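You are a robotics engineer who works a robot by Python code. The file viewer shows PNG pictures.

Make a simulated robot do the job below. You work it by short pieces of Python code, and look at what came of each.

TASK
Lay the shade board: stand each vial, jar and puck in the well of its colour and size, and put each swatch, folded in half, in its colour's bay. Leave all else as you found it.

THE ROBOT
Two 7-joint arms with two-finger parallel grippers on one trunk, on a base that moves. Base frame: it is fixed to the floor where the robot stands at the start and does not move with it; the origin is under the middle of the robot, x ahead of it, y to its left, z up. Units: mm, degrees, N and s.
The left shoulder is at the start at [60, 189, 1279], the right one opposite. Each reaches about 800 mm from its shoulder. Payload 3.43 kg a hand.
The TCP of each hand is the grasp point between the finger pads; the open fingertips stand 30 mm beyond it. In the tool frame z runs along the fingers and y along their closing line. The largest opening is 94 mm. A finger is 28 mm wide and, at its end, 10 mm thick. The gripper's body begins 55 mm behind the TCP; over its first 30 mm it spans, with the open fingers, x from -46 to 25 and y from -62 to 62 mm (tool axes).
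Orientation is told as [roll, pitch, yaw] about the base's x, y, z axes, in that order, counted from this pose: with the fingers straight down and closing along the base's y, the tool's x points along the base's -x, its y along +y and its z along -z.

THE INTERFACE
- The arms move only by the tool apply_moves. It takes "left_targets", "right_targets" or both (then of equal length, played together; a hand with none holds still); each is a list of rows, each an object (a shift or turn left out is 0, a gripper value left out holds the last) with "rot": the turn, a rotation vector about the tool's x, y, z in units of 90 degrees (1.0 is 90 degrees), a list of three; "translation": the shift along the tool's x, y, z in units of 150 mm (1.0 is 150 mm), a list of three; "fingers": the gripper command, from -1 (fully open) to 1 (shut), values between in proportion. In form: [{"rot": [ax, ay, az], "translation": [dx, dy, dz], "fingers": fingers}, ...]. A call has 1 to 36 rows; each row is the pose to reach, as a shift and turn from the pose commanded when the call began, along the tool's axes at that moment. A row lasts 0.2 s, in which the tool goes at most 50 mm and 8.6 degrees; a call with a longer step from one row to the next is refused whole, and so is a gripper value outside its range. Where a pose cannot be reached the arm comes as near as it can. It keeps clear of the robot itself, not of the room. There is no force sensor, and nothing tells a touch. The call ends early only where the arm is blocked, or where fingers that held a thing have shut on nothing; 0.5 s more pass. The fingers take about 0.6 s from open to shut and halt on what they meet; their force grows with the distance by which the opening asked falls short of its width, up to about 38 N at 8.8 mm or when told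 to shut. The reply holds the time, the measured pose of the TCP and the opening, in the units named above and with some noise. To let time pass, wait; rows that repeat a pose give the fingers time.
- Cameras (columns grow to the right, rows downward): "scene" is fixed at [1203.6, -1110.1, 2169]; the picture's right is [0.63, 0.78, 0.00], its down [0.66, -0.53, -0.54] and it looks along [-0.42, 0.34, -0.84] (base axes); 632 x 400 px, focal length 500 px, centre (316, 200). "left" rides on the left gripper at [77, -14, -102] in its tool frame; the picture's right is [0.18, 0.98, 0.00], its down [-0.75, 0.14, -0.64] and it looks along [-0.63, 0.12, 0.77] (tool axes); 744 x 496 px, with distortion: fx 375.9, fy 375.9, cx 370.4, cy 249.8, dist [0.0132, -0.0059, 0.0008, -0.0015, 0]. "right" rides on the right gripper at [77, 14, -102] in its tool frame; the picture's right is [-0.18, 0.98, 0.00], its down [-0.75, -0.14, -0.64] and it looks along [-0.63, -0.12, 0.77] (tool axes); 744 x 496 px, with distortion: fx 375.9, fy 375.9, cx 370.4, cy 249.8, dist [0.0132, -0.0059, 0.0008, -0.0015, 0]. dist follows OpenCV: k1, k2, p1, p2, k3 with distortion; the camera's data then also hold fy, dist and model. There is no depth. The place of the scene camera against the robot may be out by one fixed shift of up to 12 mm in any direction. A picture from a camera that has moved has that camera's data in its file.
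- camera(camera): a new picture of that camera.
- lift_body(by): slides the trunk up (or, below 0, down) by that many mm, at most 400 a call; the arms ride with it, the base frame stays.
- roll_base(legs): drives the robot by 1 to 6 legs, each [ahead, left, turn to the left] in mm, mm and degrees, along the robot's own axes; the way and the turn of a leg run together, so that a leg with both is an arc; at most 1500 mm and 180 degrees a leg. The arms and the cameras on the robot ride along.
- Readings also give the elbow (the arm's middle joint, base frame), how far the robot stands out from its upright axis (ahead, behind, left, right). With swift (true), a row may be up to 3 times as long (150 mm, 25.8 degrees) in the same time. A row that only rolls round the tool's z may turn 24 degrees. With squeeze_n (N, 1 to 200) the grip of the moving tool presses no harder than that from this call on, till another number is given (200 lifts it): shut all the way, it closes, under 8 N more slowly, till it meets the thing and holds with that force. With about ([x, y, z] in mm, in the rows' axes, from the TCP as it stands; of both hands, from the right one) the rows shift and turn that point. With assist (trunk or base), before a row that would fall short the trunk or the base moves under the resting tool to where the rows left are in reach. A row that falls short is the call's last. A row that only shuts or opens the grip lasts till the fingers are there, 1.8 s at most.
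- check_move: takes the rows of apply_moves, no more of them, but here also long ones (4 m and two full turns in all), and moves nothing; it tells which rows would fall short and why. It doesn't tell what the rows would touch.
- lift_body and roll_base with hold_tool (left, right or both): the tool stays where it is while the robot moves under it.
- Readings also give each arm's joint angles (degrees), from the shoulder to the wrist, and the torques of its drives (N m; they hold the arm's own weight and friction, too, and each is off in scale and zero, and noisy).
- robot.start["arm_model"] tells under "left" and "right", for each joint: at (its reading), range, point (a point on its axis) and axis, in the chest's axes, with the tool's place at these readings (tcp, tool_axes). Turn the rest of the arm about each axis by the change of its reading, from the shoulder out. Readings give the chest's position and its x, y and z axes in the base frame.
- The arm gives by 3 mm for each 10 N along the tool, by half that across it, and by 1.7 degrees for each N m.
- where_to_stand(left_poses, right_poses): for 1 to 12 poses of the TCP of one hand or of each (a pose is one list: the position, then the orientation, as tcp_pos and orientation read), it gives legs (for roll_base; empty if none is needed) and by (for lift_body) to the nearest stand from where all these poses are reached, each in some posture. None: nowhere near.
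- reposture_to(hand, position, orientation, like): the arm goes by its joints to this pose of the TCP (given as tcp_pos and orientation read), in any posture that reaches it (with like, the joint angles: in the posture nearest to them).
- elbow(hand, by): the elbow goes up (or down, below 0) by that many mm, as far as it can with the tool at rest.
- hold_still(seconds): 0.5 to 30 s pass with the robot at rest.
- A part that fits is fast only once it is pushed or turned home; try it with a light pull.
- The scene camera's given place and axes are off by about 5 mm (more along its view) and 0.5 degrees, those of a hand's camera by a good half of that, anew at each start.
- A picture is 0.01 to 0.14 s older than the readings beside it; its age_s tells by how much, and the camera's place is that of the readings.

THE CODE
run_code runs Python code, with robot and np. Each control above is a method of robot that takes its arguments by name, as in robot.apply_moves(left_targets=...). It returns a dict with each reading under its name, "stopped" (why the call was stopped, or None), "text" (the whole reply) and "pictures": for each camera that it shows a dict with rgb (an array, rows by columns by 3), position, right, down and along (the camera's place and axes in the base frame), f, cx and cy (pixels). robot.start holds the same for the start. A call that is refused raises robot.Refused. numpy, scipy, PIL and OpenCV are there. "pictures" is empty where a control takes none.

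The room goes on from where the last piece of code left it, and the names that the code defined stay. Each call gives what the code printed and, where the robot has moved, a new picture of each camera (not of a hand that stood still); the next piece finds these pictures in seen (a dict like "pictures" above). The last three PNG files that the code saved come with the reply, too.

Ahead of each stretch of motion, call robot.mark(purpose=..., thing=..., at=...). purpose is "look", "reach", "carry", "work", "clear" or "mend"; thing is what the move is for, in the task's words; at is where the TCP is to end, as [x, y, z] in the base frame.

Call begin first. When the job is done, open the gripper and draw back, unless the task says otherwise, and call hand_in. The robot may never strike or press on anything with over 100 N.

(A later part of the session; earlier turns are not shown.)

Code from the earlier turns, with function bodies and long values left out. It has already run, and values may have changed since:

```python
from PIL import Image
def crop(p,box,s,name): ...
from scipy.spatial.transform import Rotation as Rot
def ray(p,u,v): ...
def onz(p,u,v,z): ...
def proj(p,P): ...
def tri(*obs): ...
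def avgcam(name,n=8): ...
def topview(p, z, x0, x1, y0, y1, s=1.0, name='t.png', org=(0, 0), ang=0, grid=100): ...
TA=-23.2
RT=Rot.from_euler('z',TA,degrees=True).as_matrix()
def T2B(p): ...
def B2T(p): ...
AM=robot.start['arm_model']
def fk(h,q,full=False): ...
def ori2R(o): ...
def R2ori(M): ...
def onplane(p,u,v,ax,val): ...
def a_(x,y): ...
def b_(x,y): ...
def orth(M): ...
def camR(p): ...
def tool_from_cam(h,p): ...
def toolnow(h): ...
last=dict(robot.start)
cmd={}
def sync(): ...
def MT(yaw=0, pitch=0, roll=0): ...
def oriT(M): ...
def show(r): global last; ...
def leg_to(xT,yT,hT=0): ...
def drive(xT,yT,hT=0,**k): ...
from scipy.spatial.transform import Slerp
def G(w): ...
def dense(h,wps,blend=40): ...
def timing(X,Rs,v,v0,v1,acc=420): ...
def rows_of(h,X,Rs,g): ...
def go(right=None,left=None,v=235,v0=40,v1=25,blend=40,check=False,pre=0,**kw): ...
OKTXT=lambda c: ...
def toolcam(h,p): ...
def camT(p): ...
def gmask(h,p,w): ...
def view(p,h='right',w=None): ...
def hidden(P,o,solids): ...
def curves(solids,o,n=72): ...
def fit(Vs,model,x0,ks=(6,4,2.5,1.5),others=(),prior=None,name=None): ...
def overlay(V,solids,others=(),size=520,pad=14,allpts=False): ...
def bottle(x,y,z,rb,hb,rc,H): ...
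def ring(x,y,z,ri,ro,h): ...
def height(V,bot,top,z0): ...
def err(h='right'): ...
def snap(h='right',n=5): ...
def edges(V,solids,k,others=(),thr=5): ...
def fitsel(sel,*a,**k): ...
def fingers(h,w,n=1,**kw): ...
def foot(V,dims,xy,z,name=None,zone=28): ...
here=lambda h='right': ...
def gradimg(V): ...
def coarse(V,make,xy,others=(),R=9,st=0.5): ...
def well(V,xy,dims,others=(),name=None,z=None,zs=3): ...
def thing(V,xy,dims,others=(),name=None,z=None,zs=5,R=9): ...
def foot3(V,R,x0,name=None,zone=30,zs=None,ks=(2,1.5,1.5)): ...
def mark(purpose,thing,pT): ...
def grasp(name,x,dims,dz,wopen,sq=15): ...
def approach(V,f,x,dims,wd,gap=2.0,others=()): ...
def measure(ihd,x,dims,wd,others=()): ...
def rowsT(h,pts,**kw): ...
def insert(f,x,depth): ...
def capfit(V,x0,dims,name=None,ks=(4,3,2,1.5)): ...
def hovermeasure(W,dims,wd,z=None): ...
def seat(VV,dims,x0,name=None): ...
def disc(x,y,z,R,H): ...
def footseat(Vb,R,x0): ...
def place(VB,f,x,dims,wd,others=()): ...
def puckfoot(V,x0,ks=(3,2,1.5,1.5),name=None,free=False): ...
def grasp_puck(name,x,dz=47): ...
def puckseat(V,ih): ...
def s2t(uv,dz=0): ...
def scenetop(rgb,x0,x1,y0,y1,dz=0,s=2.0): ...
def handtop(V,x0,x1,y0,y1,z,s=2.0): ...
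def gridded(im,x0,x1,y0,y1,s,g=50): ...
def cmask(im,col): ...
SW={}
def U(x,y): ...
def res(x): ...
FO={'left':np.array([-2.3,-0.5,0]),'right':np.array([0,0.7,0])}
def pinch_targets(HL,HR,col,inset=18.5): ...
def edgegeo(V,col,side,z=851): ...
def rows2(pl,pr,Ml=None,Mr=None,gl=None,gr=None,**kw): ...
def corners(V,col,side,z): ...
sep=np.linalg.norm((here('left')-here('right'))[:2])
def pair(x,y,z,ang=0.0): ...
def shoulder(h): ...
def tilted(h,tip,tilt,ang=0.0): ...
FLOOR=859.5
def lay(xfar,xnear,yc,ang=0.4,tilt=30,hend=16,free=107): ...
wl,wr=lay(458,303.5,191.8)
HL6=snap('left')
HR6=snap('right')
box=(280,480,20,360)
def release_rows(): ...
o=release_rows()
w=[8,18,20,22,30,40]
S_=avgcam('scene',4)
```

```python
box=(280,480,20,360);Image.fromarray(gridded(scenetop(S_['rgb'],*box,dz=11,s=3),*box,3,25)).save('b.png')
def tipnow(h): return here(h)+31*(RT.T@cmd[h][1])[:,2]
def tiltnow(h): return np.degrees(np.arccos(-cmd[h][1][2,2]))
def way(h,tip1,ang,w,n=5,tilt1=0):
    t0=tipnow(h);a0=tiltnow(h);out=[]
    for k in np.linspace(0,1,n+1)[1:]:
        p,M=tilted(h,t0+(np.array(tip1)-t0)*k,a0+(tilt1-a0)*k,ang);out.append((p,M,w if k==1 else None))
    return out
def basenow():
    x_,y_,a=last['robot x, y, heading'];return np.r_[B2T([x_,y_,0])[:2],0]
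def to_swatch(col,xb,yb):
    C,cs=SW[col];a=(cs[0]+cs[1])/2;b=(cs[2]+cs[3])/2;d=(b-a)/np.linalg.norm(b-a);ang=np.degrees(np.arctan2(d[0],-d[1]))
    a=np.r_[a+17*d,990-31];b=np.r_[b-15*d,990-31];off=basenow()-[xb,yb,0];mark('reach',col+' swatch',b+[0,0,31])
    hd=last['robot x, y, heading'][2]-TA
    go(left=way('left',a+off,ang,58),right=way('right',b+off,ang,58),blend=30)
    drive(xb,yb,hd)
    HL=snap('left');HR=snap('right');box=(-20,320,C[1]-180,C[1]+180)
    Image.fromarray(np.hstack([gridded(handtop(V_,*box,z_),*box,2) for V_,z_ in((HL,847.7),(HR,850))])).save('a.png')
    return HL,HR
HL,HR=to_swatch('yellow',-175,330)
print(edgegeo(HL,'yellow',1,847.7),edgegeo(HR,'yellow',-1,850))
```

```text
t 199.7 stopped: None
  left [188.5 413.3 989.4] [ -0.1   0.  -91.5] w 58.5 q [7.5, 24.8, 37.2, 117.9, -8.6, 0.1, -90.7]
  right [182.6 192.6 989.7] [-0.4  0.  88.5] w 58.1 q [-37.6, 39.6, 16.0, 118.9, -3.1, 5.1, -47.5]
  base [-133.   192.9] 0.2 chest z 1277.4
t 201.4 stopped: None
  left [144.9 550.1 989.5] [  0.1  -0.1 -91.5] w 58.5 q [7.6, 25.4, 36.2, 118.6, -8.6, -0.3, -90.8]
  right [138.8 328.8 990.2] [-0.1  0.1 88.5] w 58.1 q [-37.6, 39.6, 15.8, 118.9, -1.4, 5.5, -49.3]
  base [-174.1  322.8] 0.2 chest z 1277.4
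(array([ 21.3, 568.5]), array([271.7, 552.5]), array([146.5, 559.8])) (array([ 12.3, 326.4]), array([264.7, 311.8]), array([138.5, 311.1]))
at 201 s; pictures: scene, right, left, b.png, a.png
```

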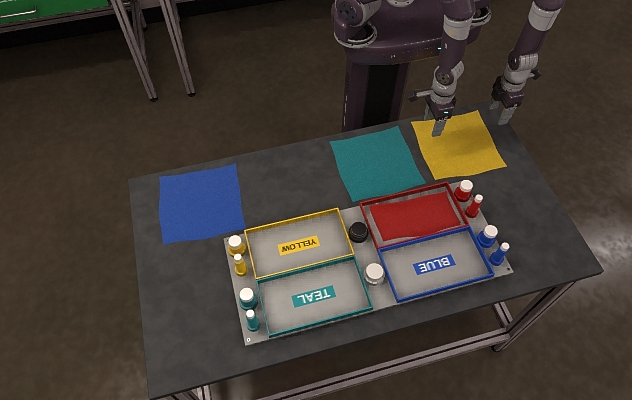

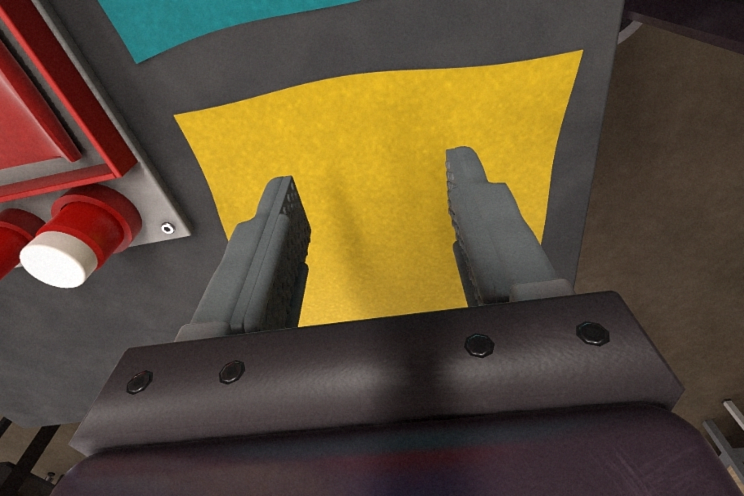

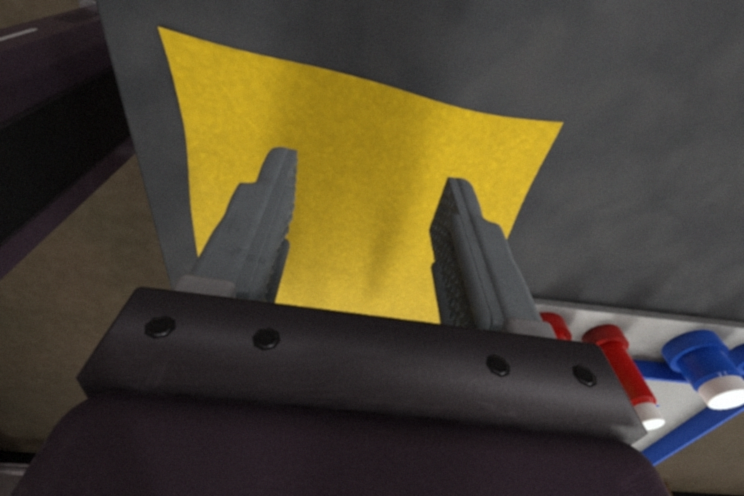

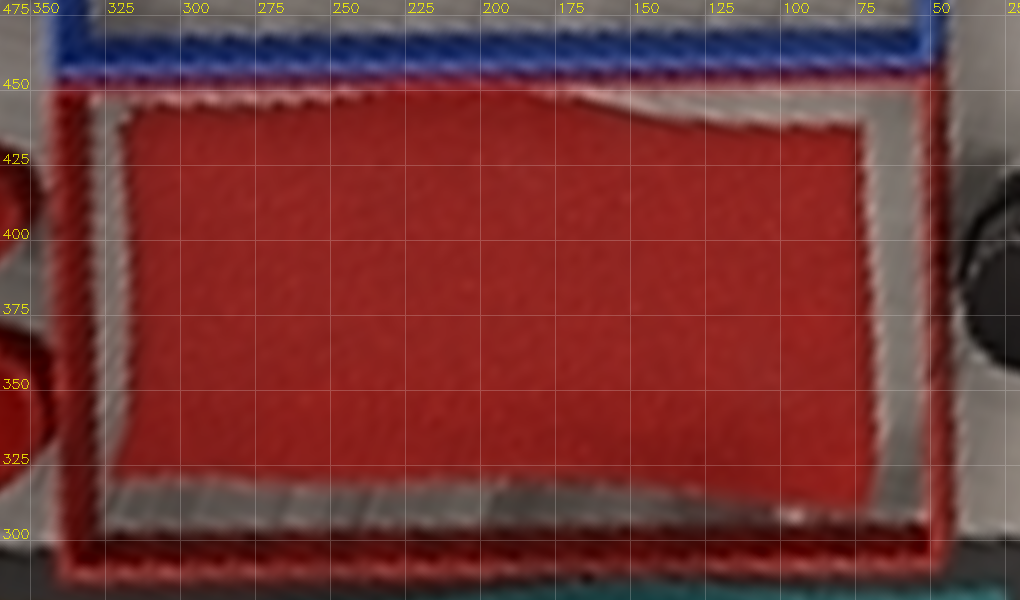

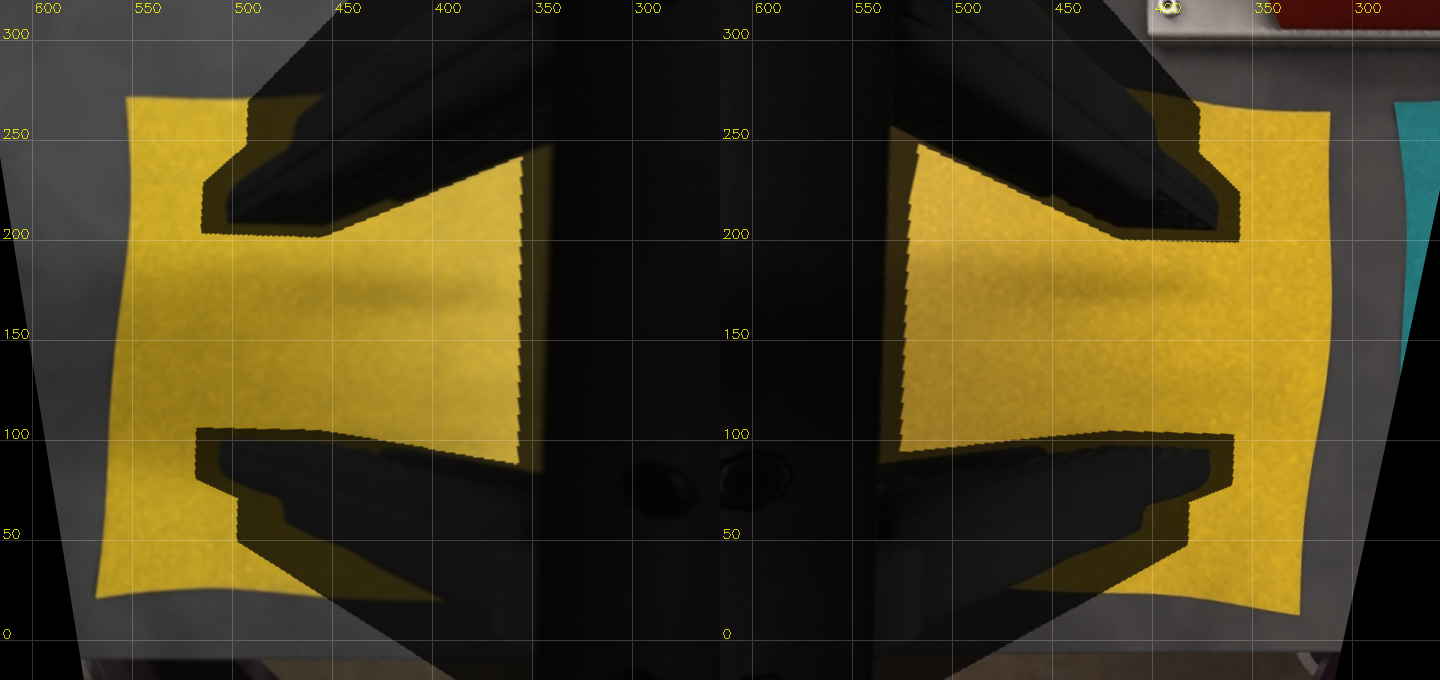

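```python
def touchdown(HL,HR,col,inset=18.5):
    gl=edgegeo(HL,col,1,847.7);gr=edgegeo(HR,col,-1,850);print(gl,gr)
    a,b=gl[2].copy(),gr[2].copy();d=(b-a)/np.linalg.norm(b-a);ang=np.degrees(np.arctan2(d[0],-d[1]))
    a=np.r_[a+inset*d,0];b=np.r_[b-inset*d,0];Ms={'left':MT(-90+ang),'right':MT(90+ang)};P={};MM={}
    zs=[975,945,915,896,886,881.5,879,877.5];fr=[.3,.7,.95,1,1,1,1,1]
    for h,t in(('left',a),('right',b)):
        t=t-(RT.T@Ms[h])@FO[h];p=here(h);sl=Slerp([0,1],Rot.from_matrix([cmd[h][1],Ms[h]]))
        P[h]=[np.r_[(p+(t-p)*k)[:2],z] for z,k in zip(zs,fr)];MM[h]=[sl(k).as_matrix() for k in fr]
    mark('reach',col+' swatch',P['right'][-1])
    return rows2(P['left'],P['right'],MM['left'],MM['right'])
r=touchdown(HL,HR,'yellow')
```

```text
(array([ 21.3, 568.5]), array([271.7, 552.5]), array([146.5, 559.8])) (array([ 12.3, 326.4]), array([264.7, 311.8]), array([138.5, 311.1]))
t 203.6 stopped: None
  left [147.5 543.2 881.7] [ -0.1   0.2 -91.7] w 58.1 q [6.2, 45.3, 42.9, 101.6, 1.3, -9.8, -99.5]
  right [140.6 328.9 881. ] [-0.1  0.2 88.5] w 58.1 q [-37.6, 60.8, 15.6, 107.8, 2.8, -4.2, -53.4]
  base [-174.1  322.7] 0.2 chest z 1277.6
  err [ 1.2 -1.   3.5] [ 0.5 -1.1  3. ] [-1.6, -11.38, -5.26, -0.71, 0.06, -0.22, -0.15] [-0.12, -10.51, -4.57, -0.68, 0.03, -0.16, -0.05]
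at 204 s; pictures: scene, right, left
```

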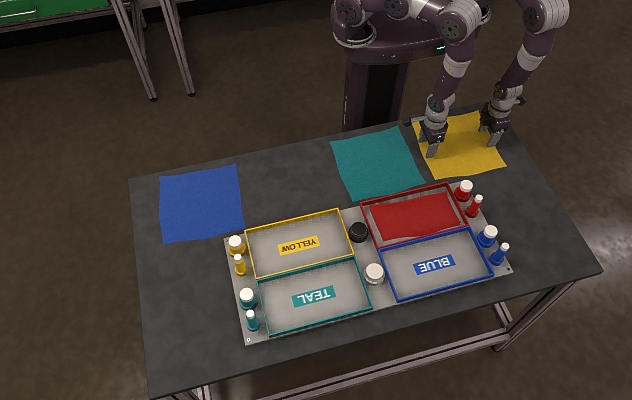

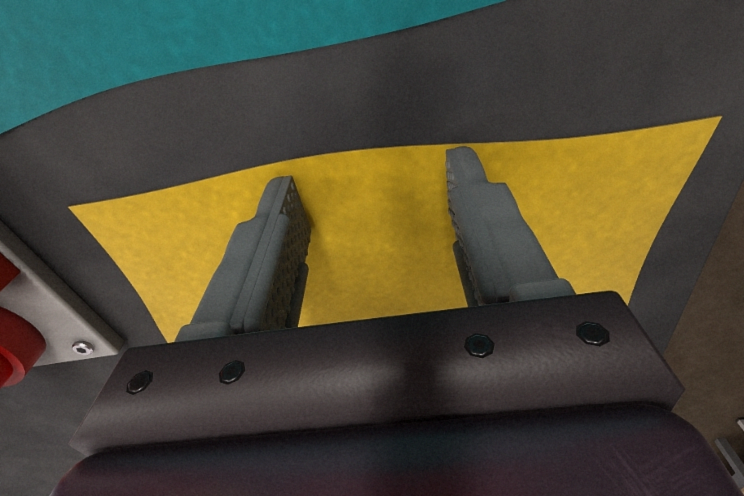

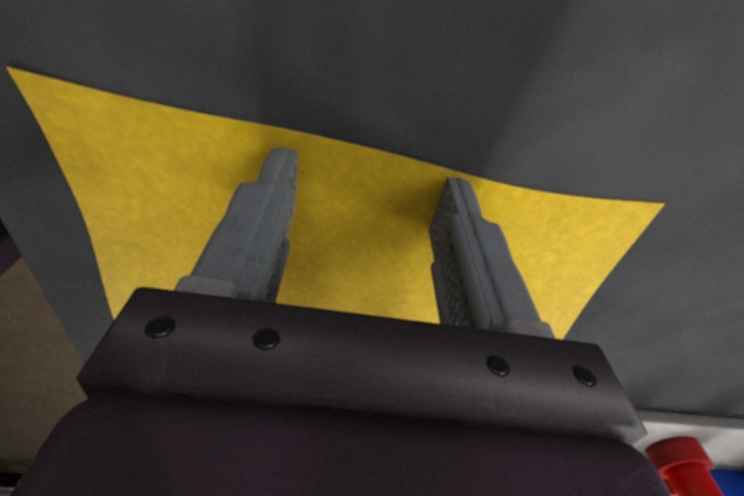

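```python
def pinch(col):
    mark('work',col+' swatch',here())
    r=fingers(['left','right'],0)
    for h,s_,z in(('left',1,847.7),('right',-1,850)):
        V_=snap(h,2);a,b=corners(V_,col,s_,z);print(a,b,V_['tcp'].round(1),'near',round(V_['tcp'][0]-a[0],1),'far',round(b[0]-V_['tcp'][0],1))
pinch('yellow')
```

```text
t 208.8 stopped: None
  left [148.7 542.9 881.6] [  0.1   0.1 -91.7] w 2.3 q [6.2, 45.3, 42.9, 101.5, 0.6, -9.8, -98.9]
  right [140.7 328.5 881. ] [-0.1  0.  88.5] w 1.9 q [-37.5, 60.6, 15.9, 107.7, 0.9, -4.4, -51.7]
  base [-174.1  322.7] 0.2 chest z 1277.5
[ 41.3 567.2] [254.3 552.8] [148.7 542.5 881. ] near 107.4 far 105.6
[ 33.3 323.9] [248.3 310.9] [140.3 327.9 880.5] near 107.0 far 108.0
at 209 s; pictures: scene, right, left
```

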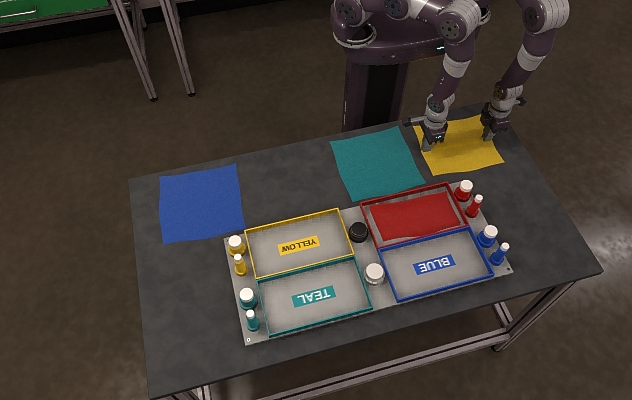

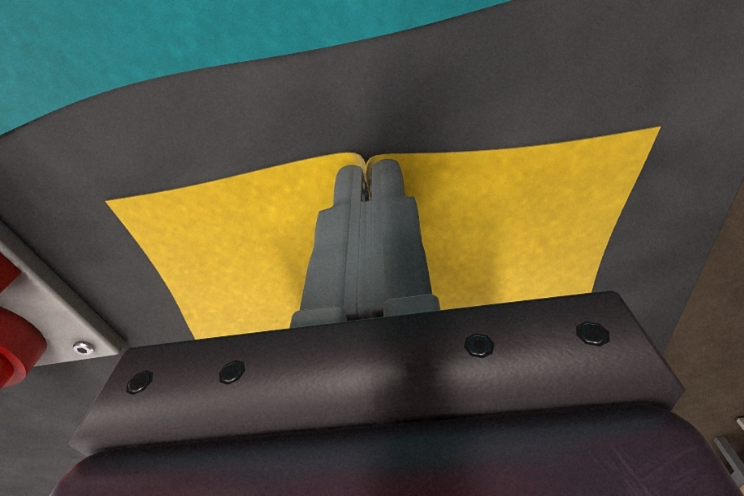

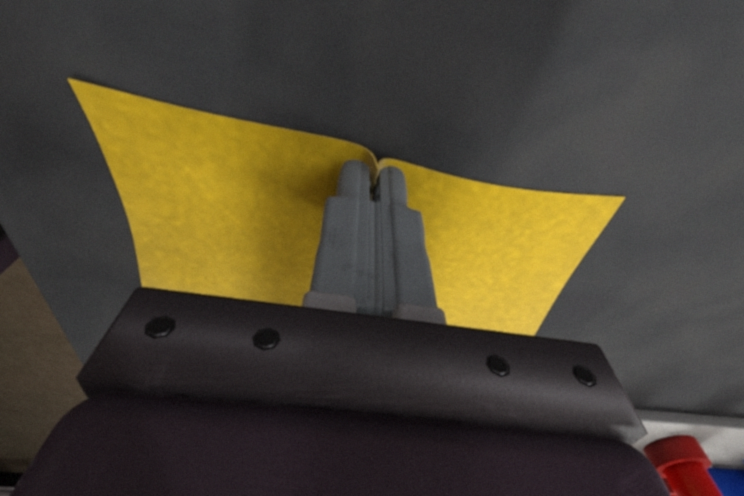

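```python
def carry(col,xb,yb,xstart,yc,zc,via=None):
    global sep
    pl,pr=here('left'),here('right');sep=np.linalg.norm((pl-pr)[:2]);c=(pl+pr)/2;off=basenow()-[xb,yb,0]
    mark('carry',col+' swatch',[xstart-105,yc-sep/2,903])
    end=np.array([xstart,yc,zc])+off;ang=np.degrees(np.arctan2(-(pl-pr)[0],(pl-pr)[1]))
    pts=[(np.r_[c[:2],1015],ang)]+([(c+(end-c)*[.3,.3,0]+[0,0,zc-c[2]],(ang+.5)/2)] if via else [])+[(end,0.5)]
    wl=[(pair(*p,a)[0],MT(-90+a)) for p,a in pts];wr=[(pair(*p,a)[1],MT(90+a)) for p,a in pts]
    r=go(left=wl,right=wr,v=190,v0=25,v1=30,blend=35);assert not r['stopped']
    drive(xb,yb,last['robot x, y, heading'][2]-TA)
    HL=snap('left',3);HR=snap('right',3);box=(270,660,yc-200,yc+200)
    Image.fromarray(np.hstack([gridded(handtop(V_,*box,z_),*box,2) for V_,z_ in((HL,877.5),(HR,880))])).save('a.png');print(HL['tcp'],HR['tcp'])
    return HL,HR
HL5,HR5=carry('yellow',-130,-170,448,-170,1110,via=True)
```

```text
t 212.5 stopped: None
  left [ 400.9  428.9 1110.2] [  0.6  -0.1 -89.5] w 2.3 q [-9.6, 53.0, -0.5, 72.8, 0.0, 54.0, -80.2]
  right [ 403.5  214.4 1110.4] [-0.1  0.1 90.3] w 1.9 q [-8.6, 54.4, -2.8, 73.5, -0.2, 54.7, -81.3]
  base [-174.1  322.7] 0.2 chest z 1279.7
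t 216.0 stopped: None
  left [ 446.3  -66.7 1109.5] [  0.7   0.2 -89.3] w 2.3 q [-9.8, 53.0, -0.5, 72.9, -0.3, 53.8, -79.8]
  right [ 449.7 -280.4 1109.4] [-0.2 -0.2 91. ] w 1.9 q [-8.5, 54.3, -2.7, 73.6, 0.1, 54.4, -82.0]
  base [-124.8 -173.5] 0.6 chest z 1279.5
[ 446.20946965  -66.19457935 1108.97830256] [ 449.06818844 -280.22916015 1109.13733011]
at 217 s; pictures: scene, right, left, a.png
```

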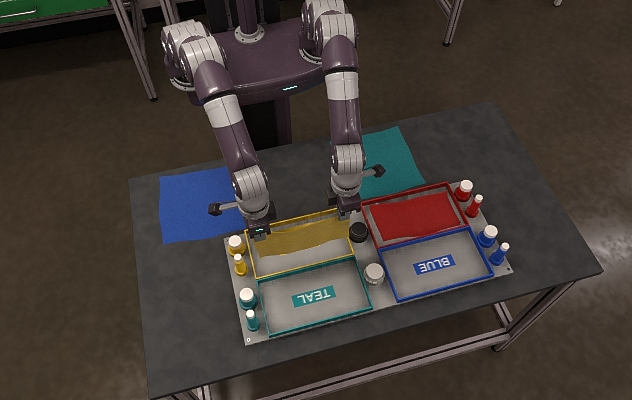

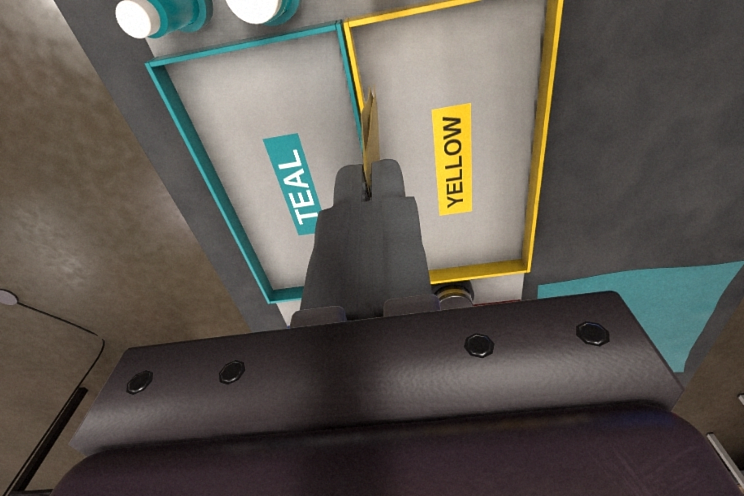

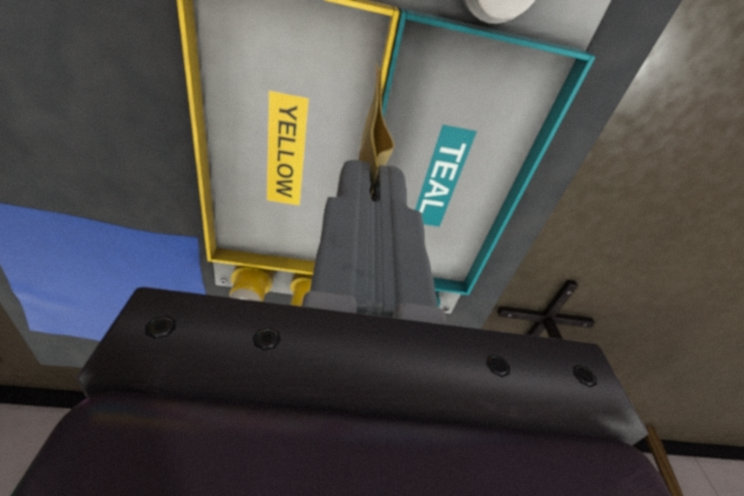

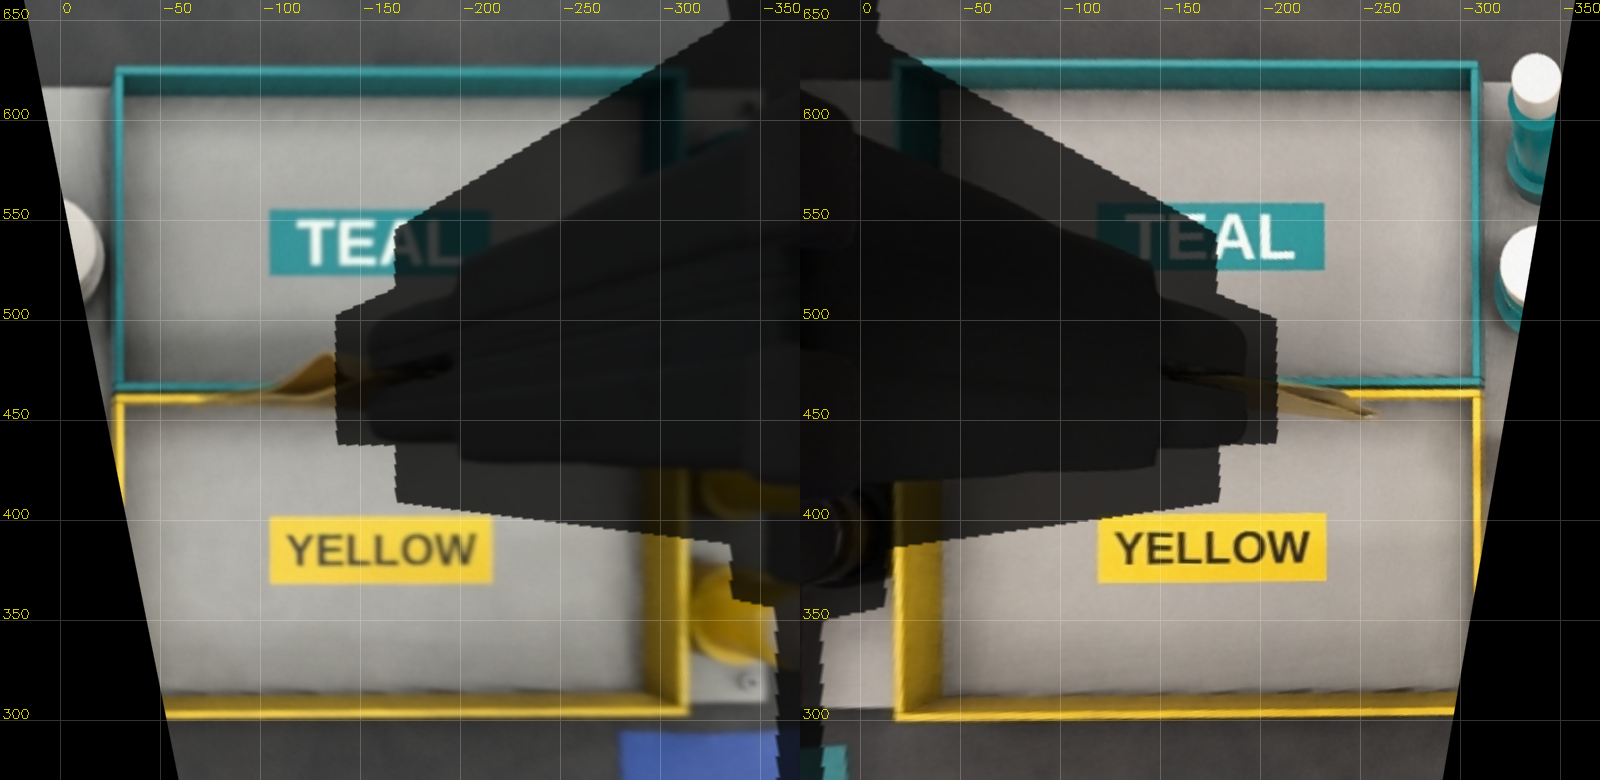

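```python
def laydown(col,xfar,xnear,yc,ang):
    wl,wr=lay(xfar,xnear,yc,ang);mark('work',col+' swatch',wr[-1][0])
    if here()[2]>1060:
        go(left=[(wl[0][0]+[0,0,25],wl[0][1])],right=[(wr[0][0]+[0,0,25],wr[0][1])],v=150,v0=30,v1=60,check=True)
    r=go(left=wl,right=wr,v=100,v0=30,v1=25,blend=8)
    S_=avgcam('scene',3);box=(xnear-25,xfar+25,yc-170,yc+170);Image.fromarray(gridded(scenetop(S_['rgb'],*box,dz=11,s=3),*box,3,25)).save('a.png');print(err('left'),err('right'))
laydown('yellow',458.5,305,-170.5,0.6)
```

```text
4 rows every row is in reach
t 220.9 stopped: None
  left [326.2 -59.7 902.6] [ 29.5  -5.3 -92.3] w 2.3 q [-11.4, 52.6, 33.0, 99.7, -0.6, -35.4, -79.5]
  right [ 329.3 -280.6  902.8] [-29.6  -4.7  93.4] w 1.9 q [-11.0, 54.2, 30.1, 101.6, -0.1, -35.9, -80.6]
  base [-124.8 -173.5] 0.6 chest z 1279.6
[ 0.73819854  0.03802725 -0.3794963 ] [ 1.22051306 -0.75313903 -0.32388104]
at 221 s; pictures: scene, right, left, a.png
```

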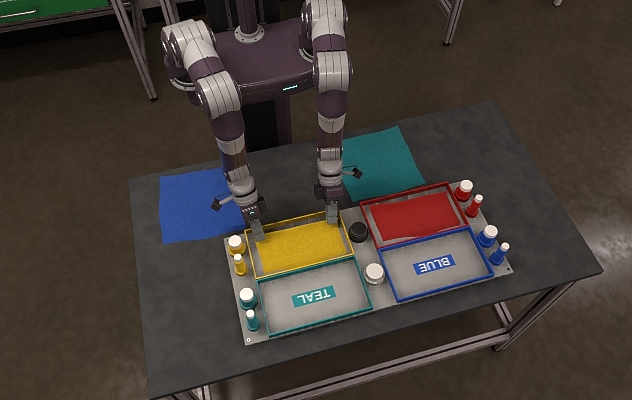

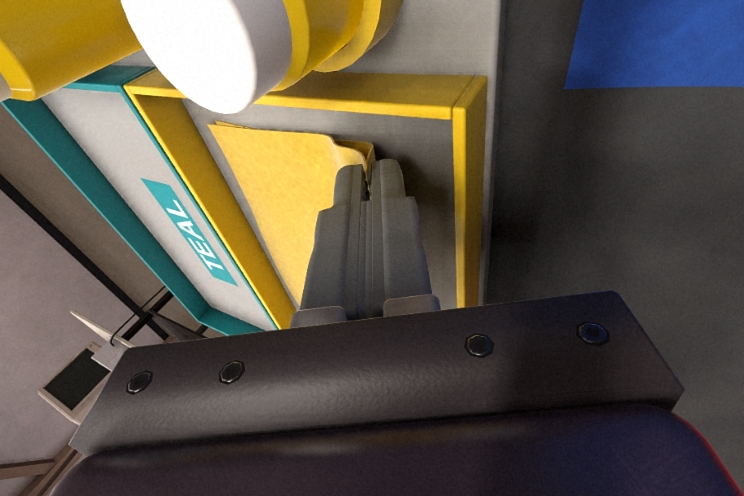

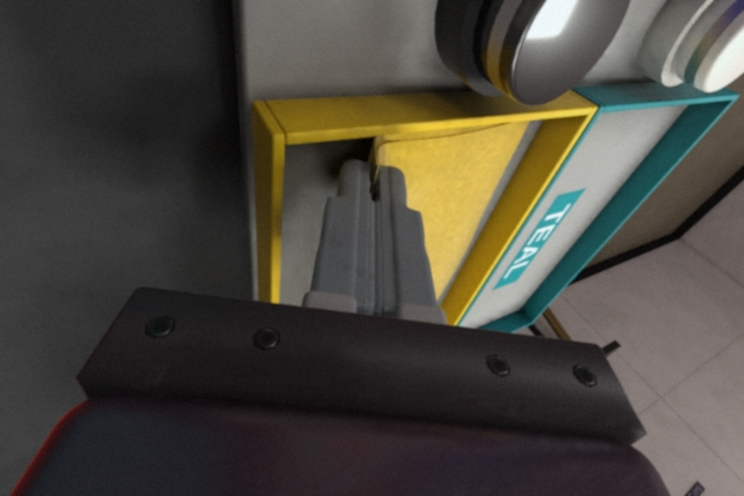

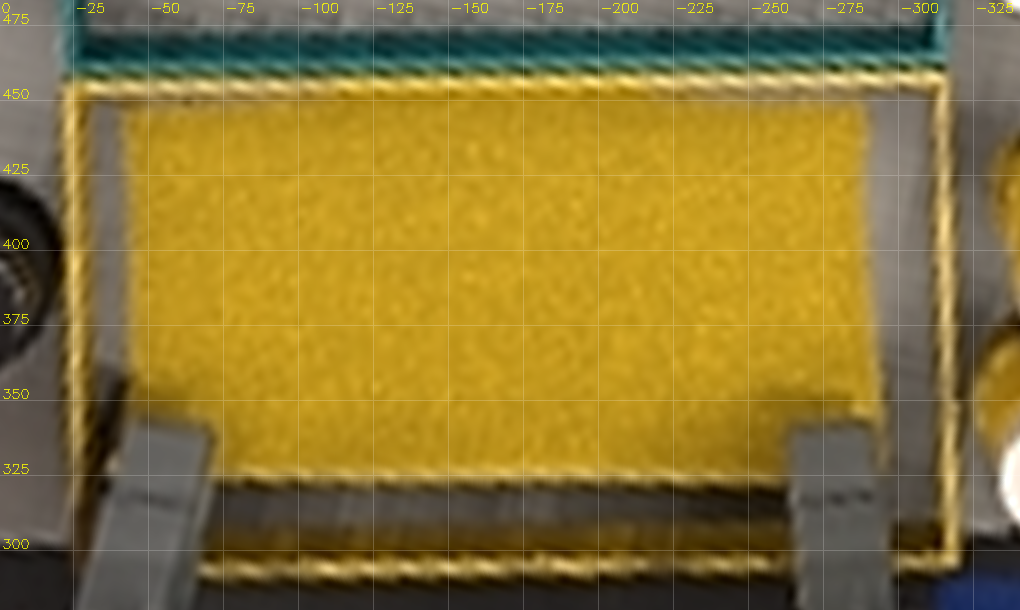

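```python
def letgo(col):
    o=release_rows();mark('clear',col+' swatch',o['right'][-1]);w=[8,18,20,22,30,40]
    return rows2(o['left'],o['right'],gl=w,gr=w)
letgo('yellow')
YL=snap('left',3);YR=snap('right',3);S_=avgcam('scene',4);box=(280,480,-340,0)
Image.fromarray(gridded(scenetop(S_['rgb'],*box,dz=11,s=3),*box,3,25)).save('b.png')
```

```text
t 223.4 stopped: None
  left [281.2 -51.8 990.8] [ 29.4  -5.3 -92.3] w 40.3 q [-11.5, 32.7, 34.8, 118.6, -0.5, -36.1, -79.4]
  right [ 284.  -288.   991.5] [-29.8  -4.6  93.5] w 39.9 q [-11.5, 34.5, 32.0, 120.4, 0.5, -37.2, -80.6]
  base [-124.8 -173.5] 0.6 chest z 1279.6
  err [-0.2 -0.2 -0.5] [ 0.1 -0.2  0.2] [-1.09, -12.29, -7.2, -1.58, 0.05, -0.67, -0.12] [0.64, -11.55, -6.47, -0.82, 0.03, -0.56, 0.0]
at 223 s; pictures: scene, right, left, b.png
```

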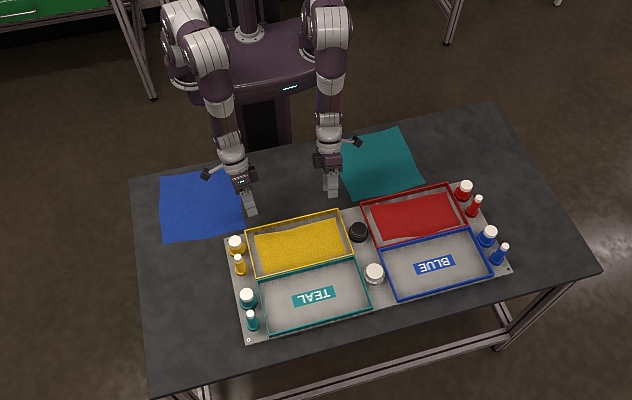

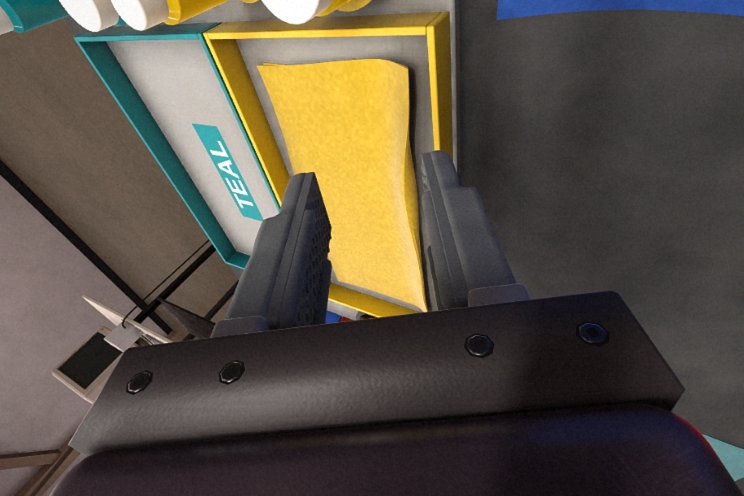

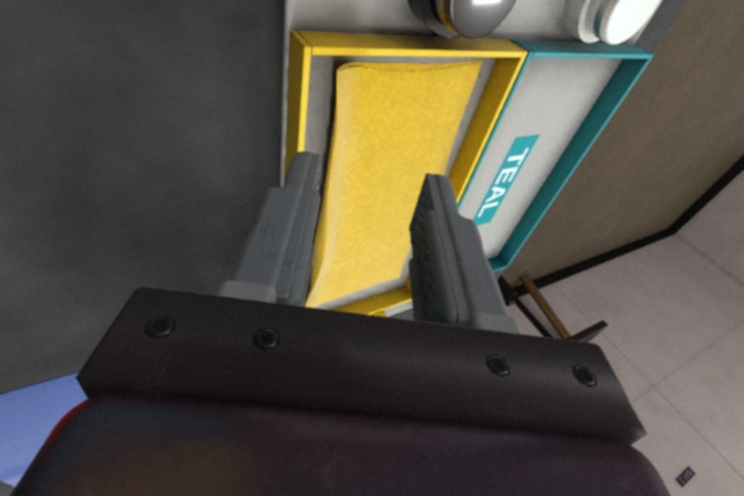

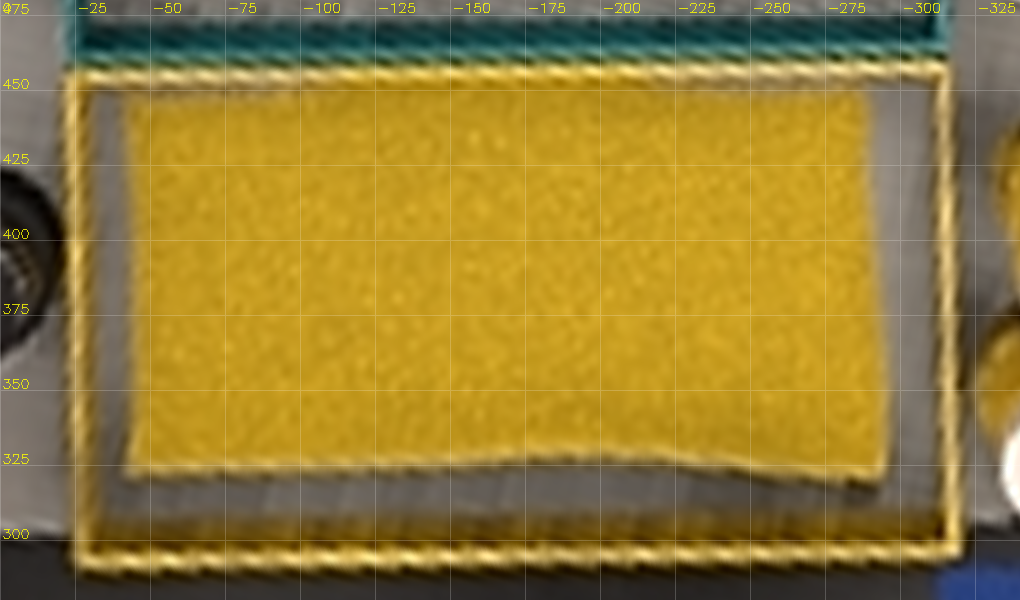

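```python
crop(YR,(220,40,450,320),4,'b.png')
HL,HR=to_swatch('blue',-175,-305)
print(edgegeo(HL,'blue',1,847.7),edgegeo(HR,'blue',-1,850))
```

```text
t 226.2 stopped: None
  left [ 209.7 -194.7  990.2] [  0.4   0.  -92.3] w 58.5 q [-38.0, 44.1, 11.4, 113.7, -1.4, 10.4, -53.3]
  right [ 202.5 -408.3  989.6] [-0.2 -0.2 88. ] w 58.1 q [10.6, 33.6, 24.4, 123.5, -5.6, -1.7, -92.5]
  base [-124.8 -173.5] 0.6 chest z 1279.7
t 228.0 stopped: None
  left [ 157.6 -326.8  990.1] [  0.4   0.1 -92.3] w 58.5 q [-38.1, 44.1, 11.4, 113.8, -1.5, 10.3, -53.2]
  right [ 150.7 -541.1  989.7] [-0.2 -0.2 88. ] w 58.1 q [10.7, 32.7, 25.7, 122.7, -6.1, -1.4, -92.1]
  base [-179.1 -303.3] 0.7 chest z 1279.5
(array([  29.3, -297.4]), array([ 279.7, -313.8]), array([ 154.5, -306.4])) (array([  19.3, -543. ]), array([ 270.7, -558. ]), array([ 145. , -558.3]))
at 228 s; pictures: scene, right, left, b.png, a.png
```

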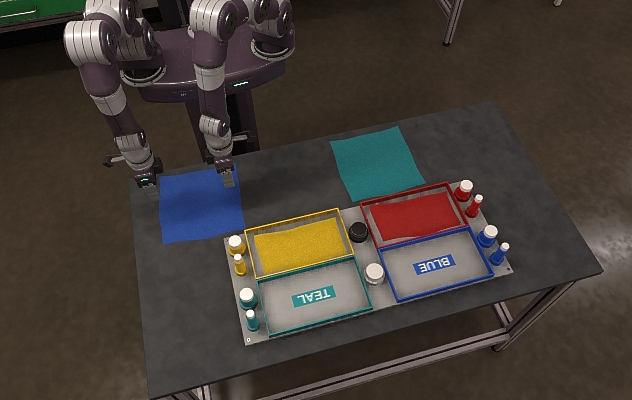

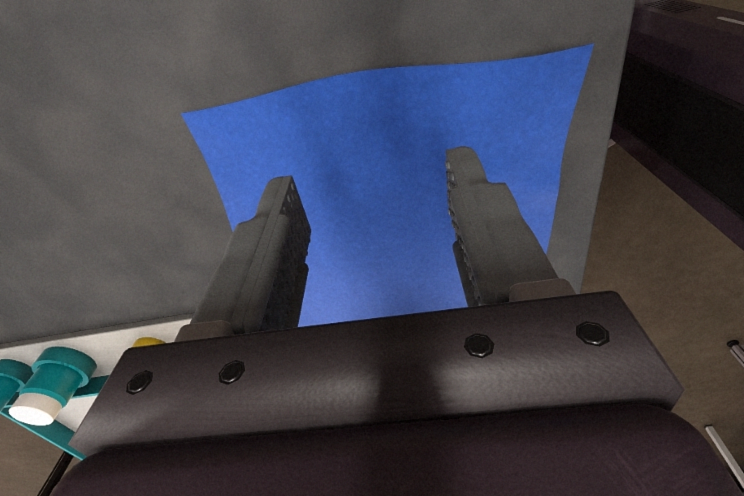

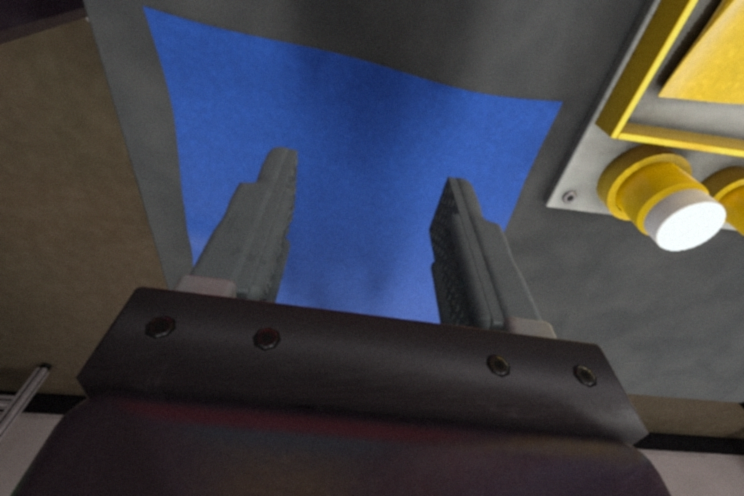

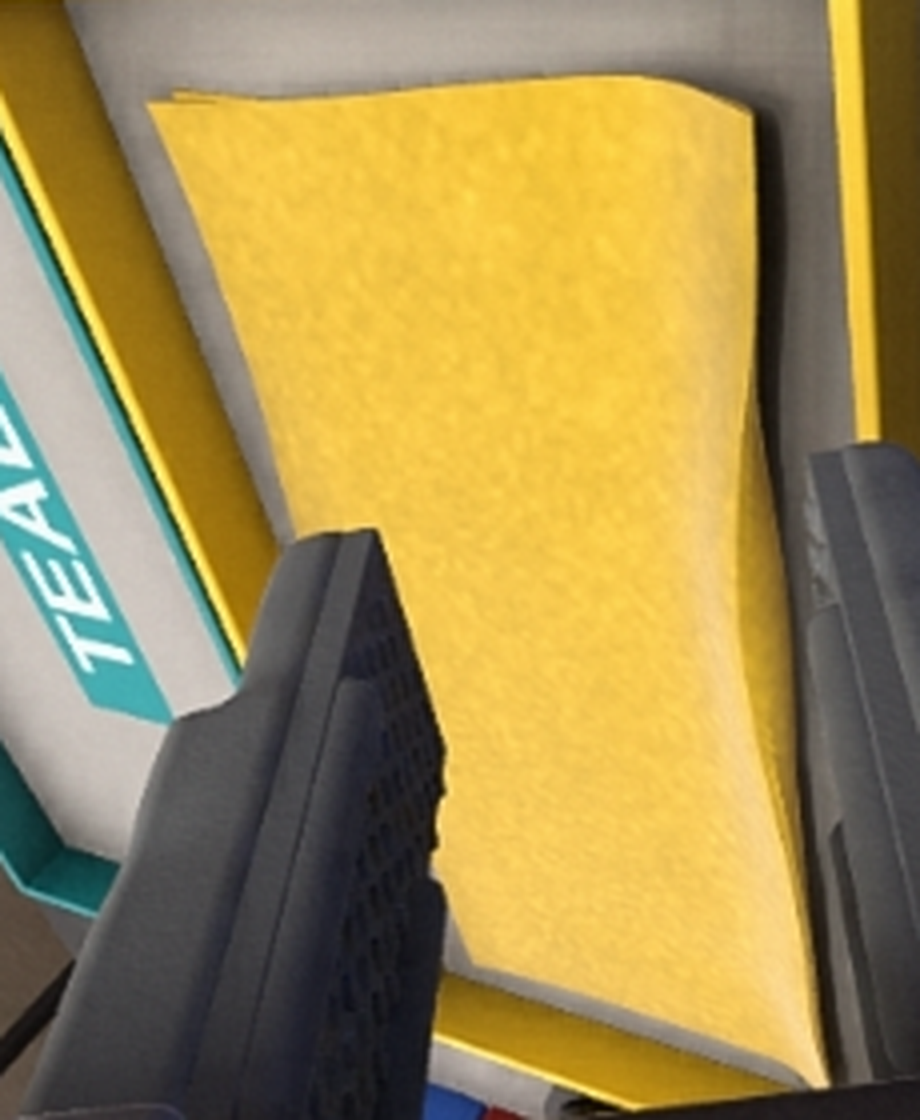

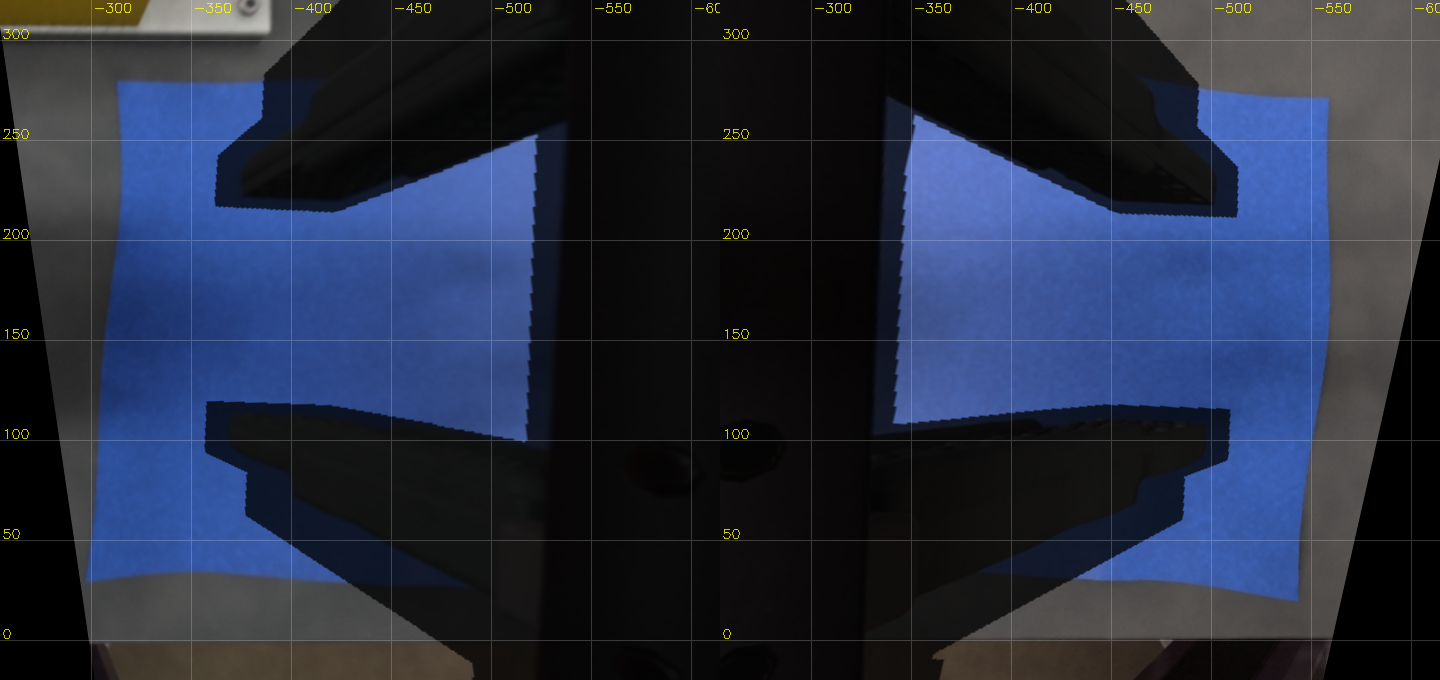

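```python
r=touchdown(HL,HR,'blue')
assert not r['stopped'] and min(err('left')[2],err('right')[2])>1.8
pinch('blue')
```

```text
(array([  29.3, -297.4]), array([ 279.7, -313.8]), array([ 154.5, -306.4])) (array([  19.3, -543. ]), array([ 270.7, -558. ]), array([ 145. , -558.3]))
t 229.8 stopped: None
  left [ 155.3 -320.2  881.2] [  0.    0.1 -92.2] w 58.1 q [-37.6, 60.7, 17.5, 100.5, -5.8, 1.3, -49.3]
  right [ 147.3 -538.2  881.2] [-0.1  0.  88.1] w 58.1 q [10.4, 51.1, 34.0, 106.2, 0.2, -11.6, -98.3]
  base [-179.1 -303.2] 0.7 chest z 1280.2
  err [0.8 2.  3.4] [0.7 1.3 3.3] [-1.63, -11.31, -4.68, -1.39, 0.12, -0.31, -0.01] [1.34, -9.39, -4.15, 0.03, 0.02, 0.04, -0.06]
t 235.0 stopped: None
  left [ 153.5 -320.4  881.3] [  0.2   0.2 -92. ] w 2.7 q [-37.7, 59.2, 20.2, 98.9, -7.9, 1.5, -46.9]
  right [ 146.6 -537.6  881.3] [ 0.1  0.4 88.1] w 1.9 q [10.0, 51.1, 34.0, 106.2, 2.1, -11.3, -99.7]
  base [-179.1 -303.2] 0.7 chest z 1279.6
[  47.  -298.3] [ 259.  -314.3] [ 153.7 -321.   880.8] near 106.7 far 105.3
[  37.3 -545.2] [ 251.3 -558.9] [ 146.4 -538.2  880.7] near 109.1 far 104.9
at 235 s; pictures: scene, right, left
```

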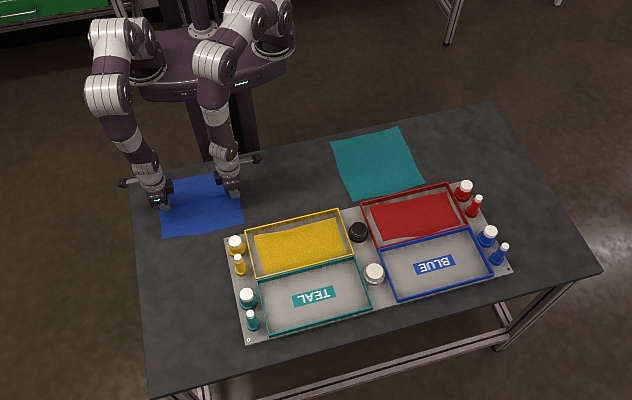

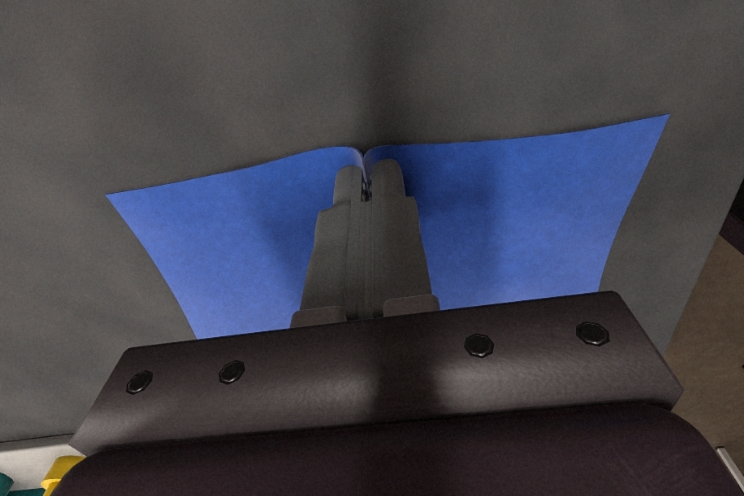

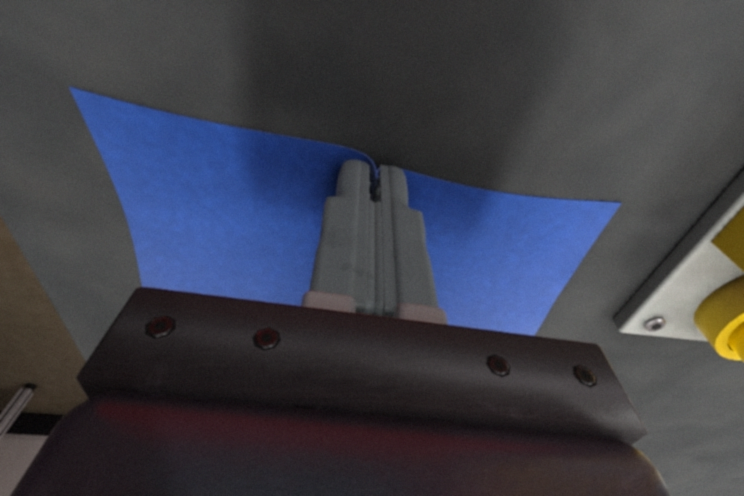

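```python
print(HL6['position']+[164,0,0],'red vial top (414,366,946)');print(HR6['position']+[166,-362,0],'yellow vial top (423,-348,946)')
HL5,HR5=carry('blue',36,190,606,190,1110,via=True)
```

```text
[429.97787872 388.71297642 976.        ] red vial top (414,366,946)
[ 433.89153606 -368.16481217  976.8       ] yellow vial top (423,-348,946)
t 238.4 stopped: None
  left [ 389.4 -190.9 1110.9] [  0.2   0.  -89.4] w 1.9 q [-9.2, 52.4, -0.5, 74.8, -0.1, 53.0, -80.6]
  right [ 392.5 -407.3 1111.3] [ 0.1  0.2 90.5] w 1.9 q [-9.1, 53.3, -1.6, 74.4, -0.3, 53.9, -80.8]
  base [-179.1 -303.2] 0.7 chest z 1283.2
t 241.8 stopped: None
  left [ 607.3  298.4 1111.5] [  0.2   0.  -89.7] w 1.9 q [-9.2, 52.5, -0.6, 74.6, 0.0, 53.2, -80.7]
  right [ 608.2   81.9 1111.2] [ 0.1  0.2 90.2] w 1.9 q [-9.0, 53.1, -1.5, 74.7, -0.3, 53.6, -80.8]
  base [ 40.6 192.6] 0.4 chest z 1283.0
[ 608.36762645  299.08840407 1110.14475729] [ 609.2297916    82.93393485 1110.50293652]
at 243 s; pictures: scene, right, left, a.png
```

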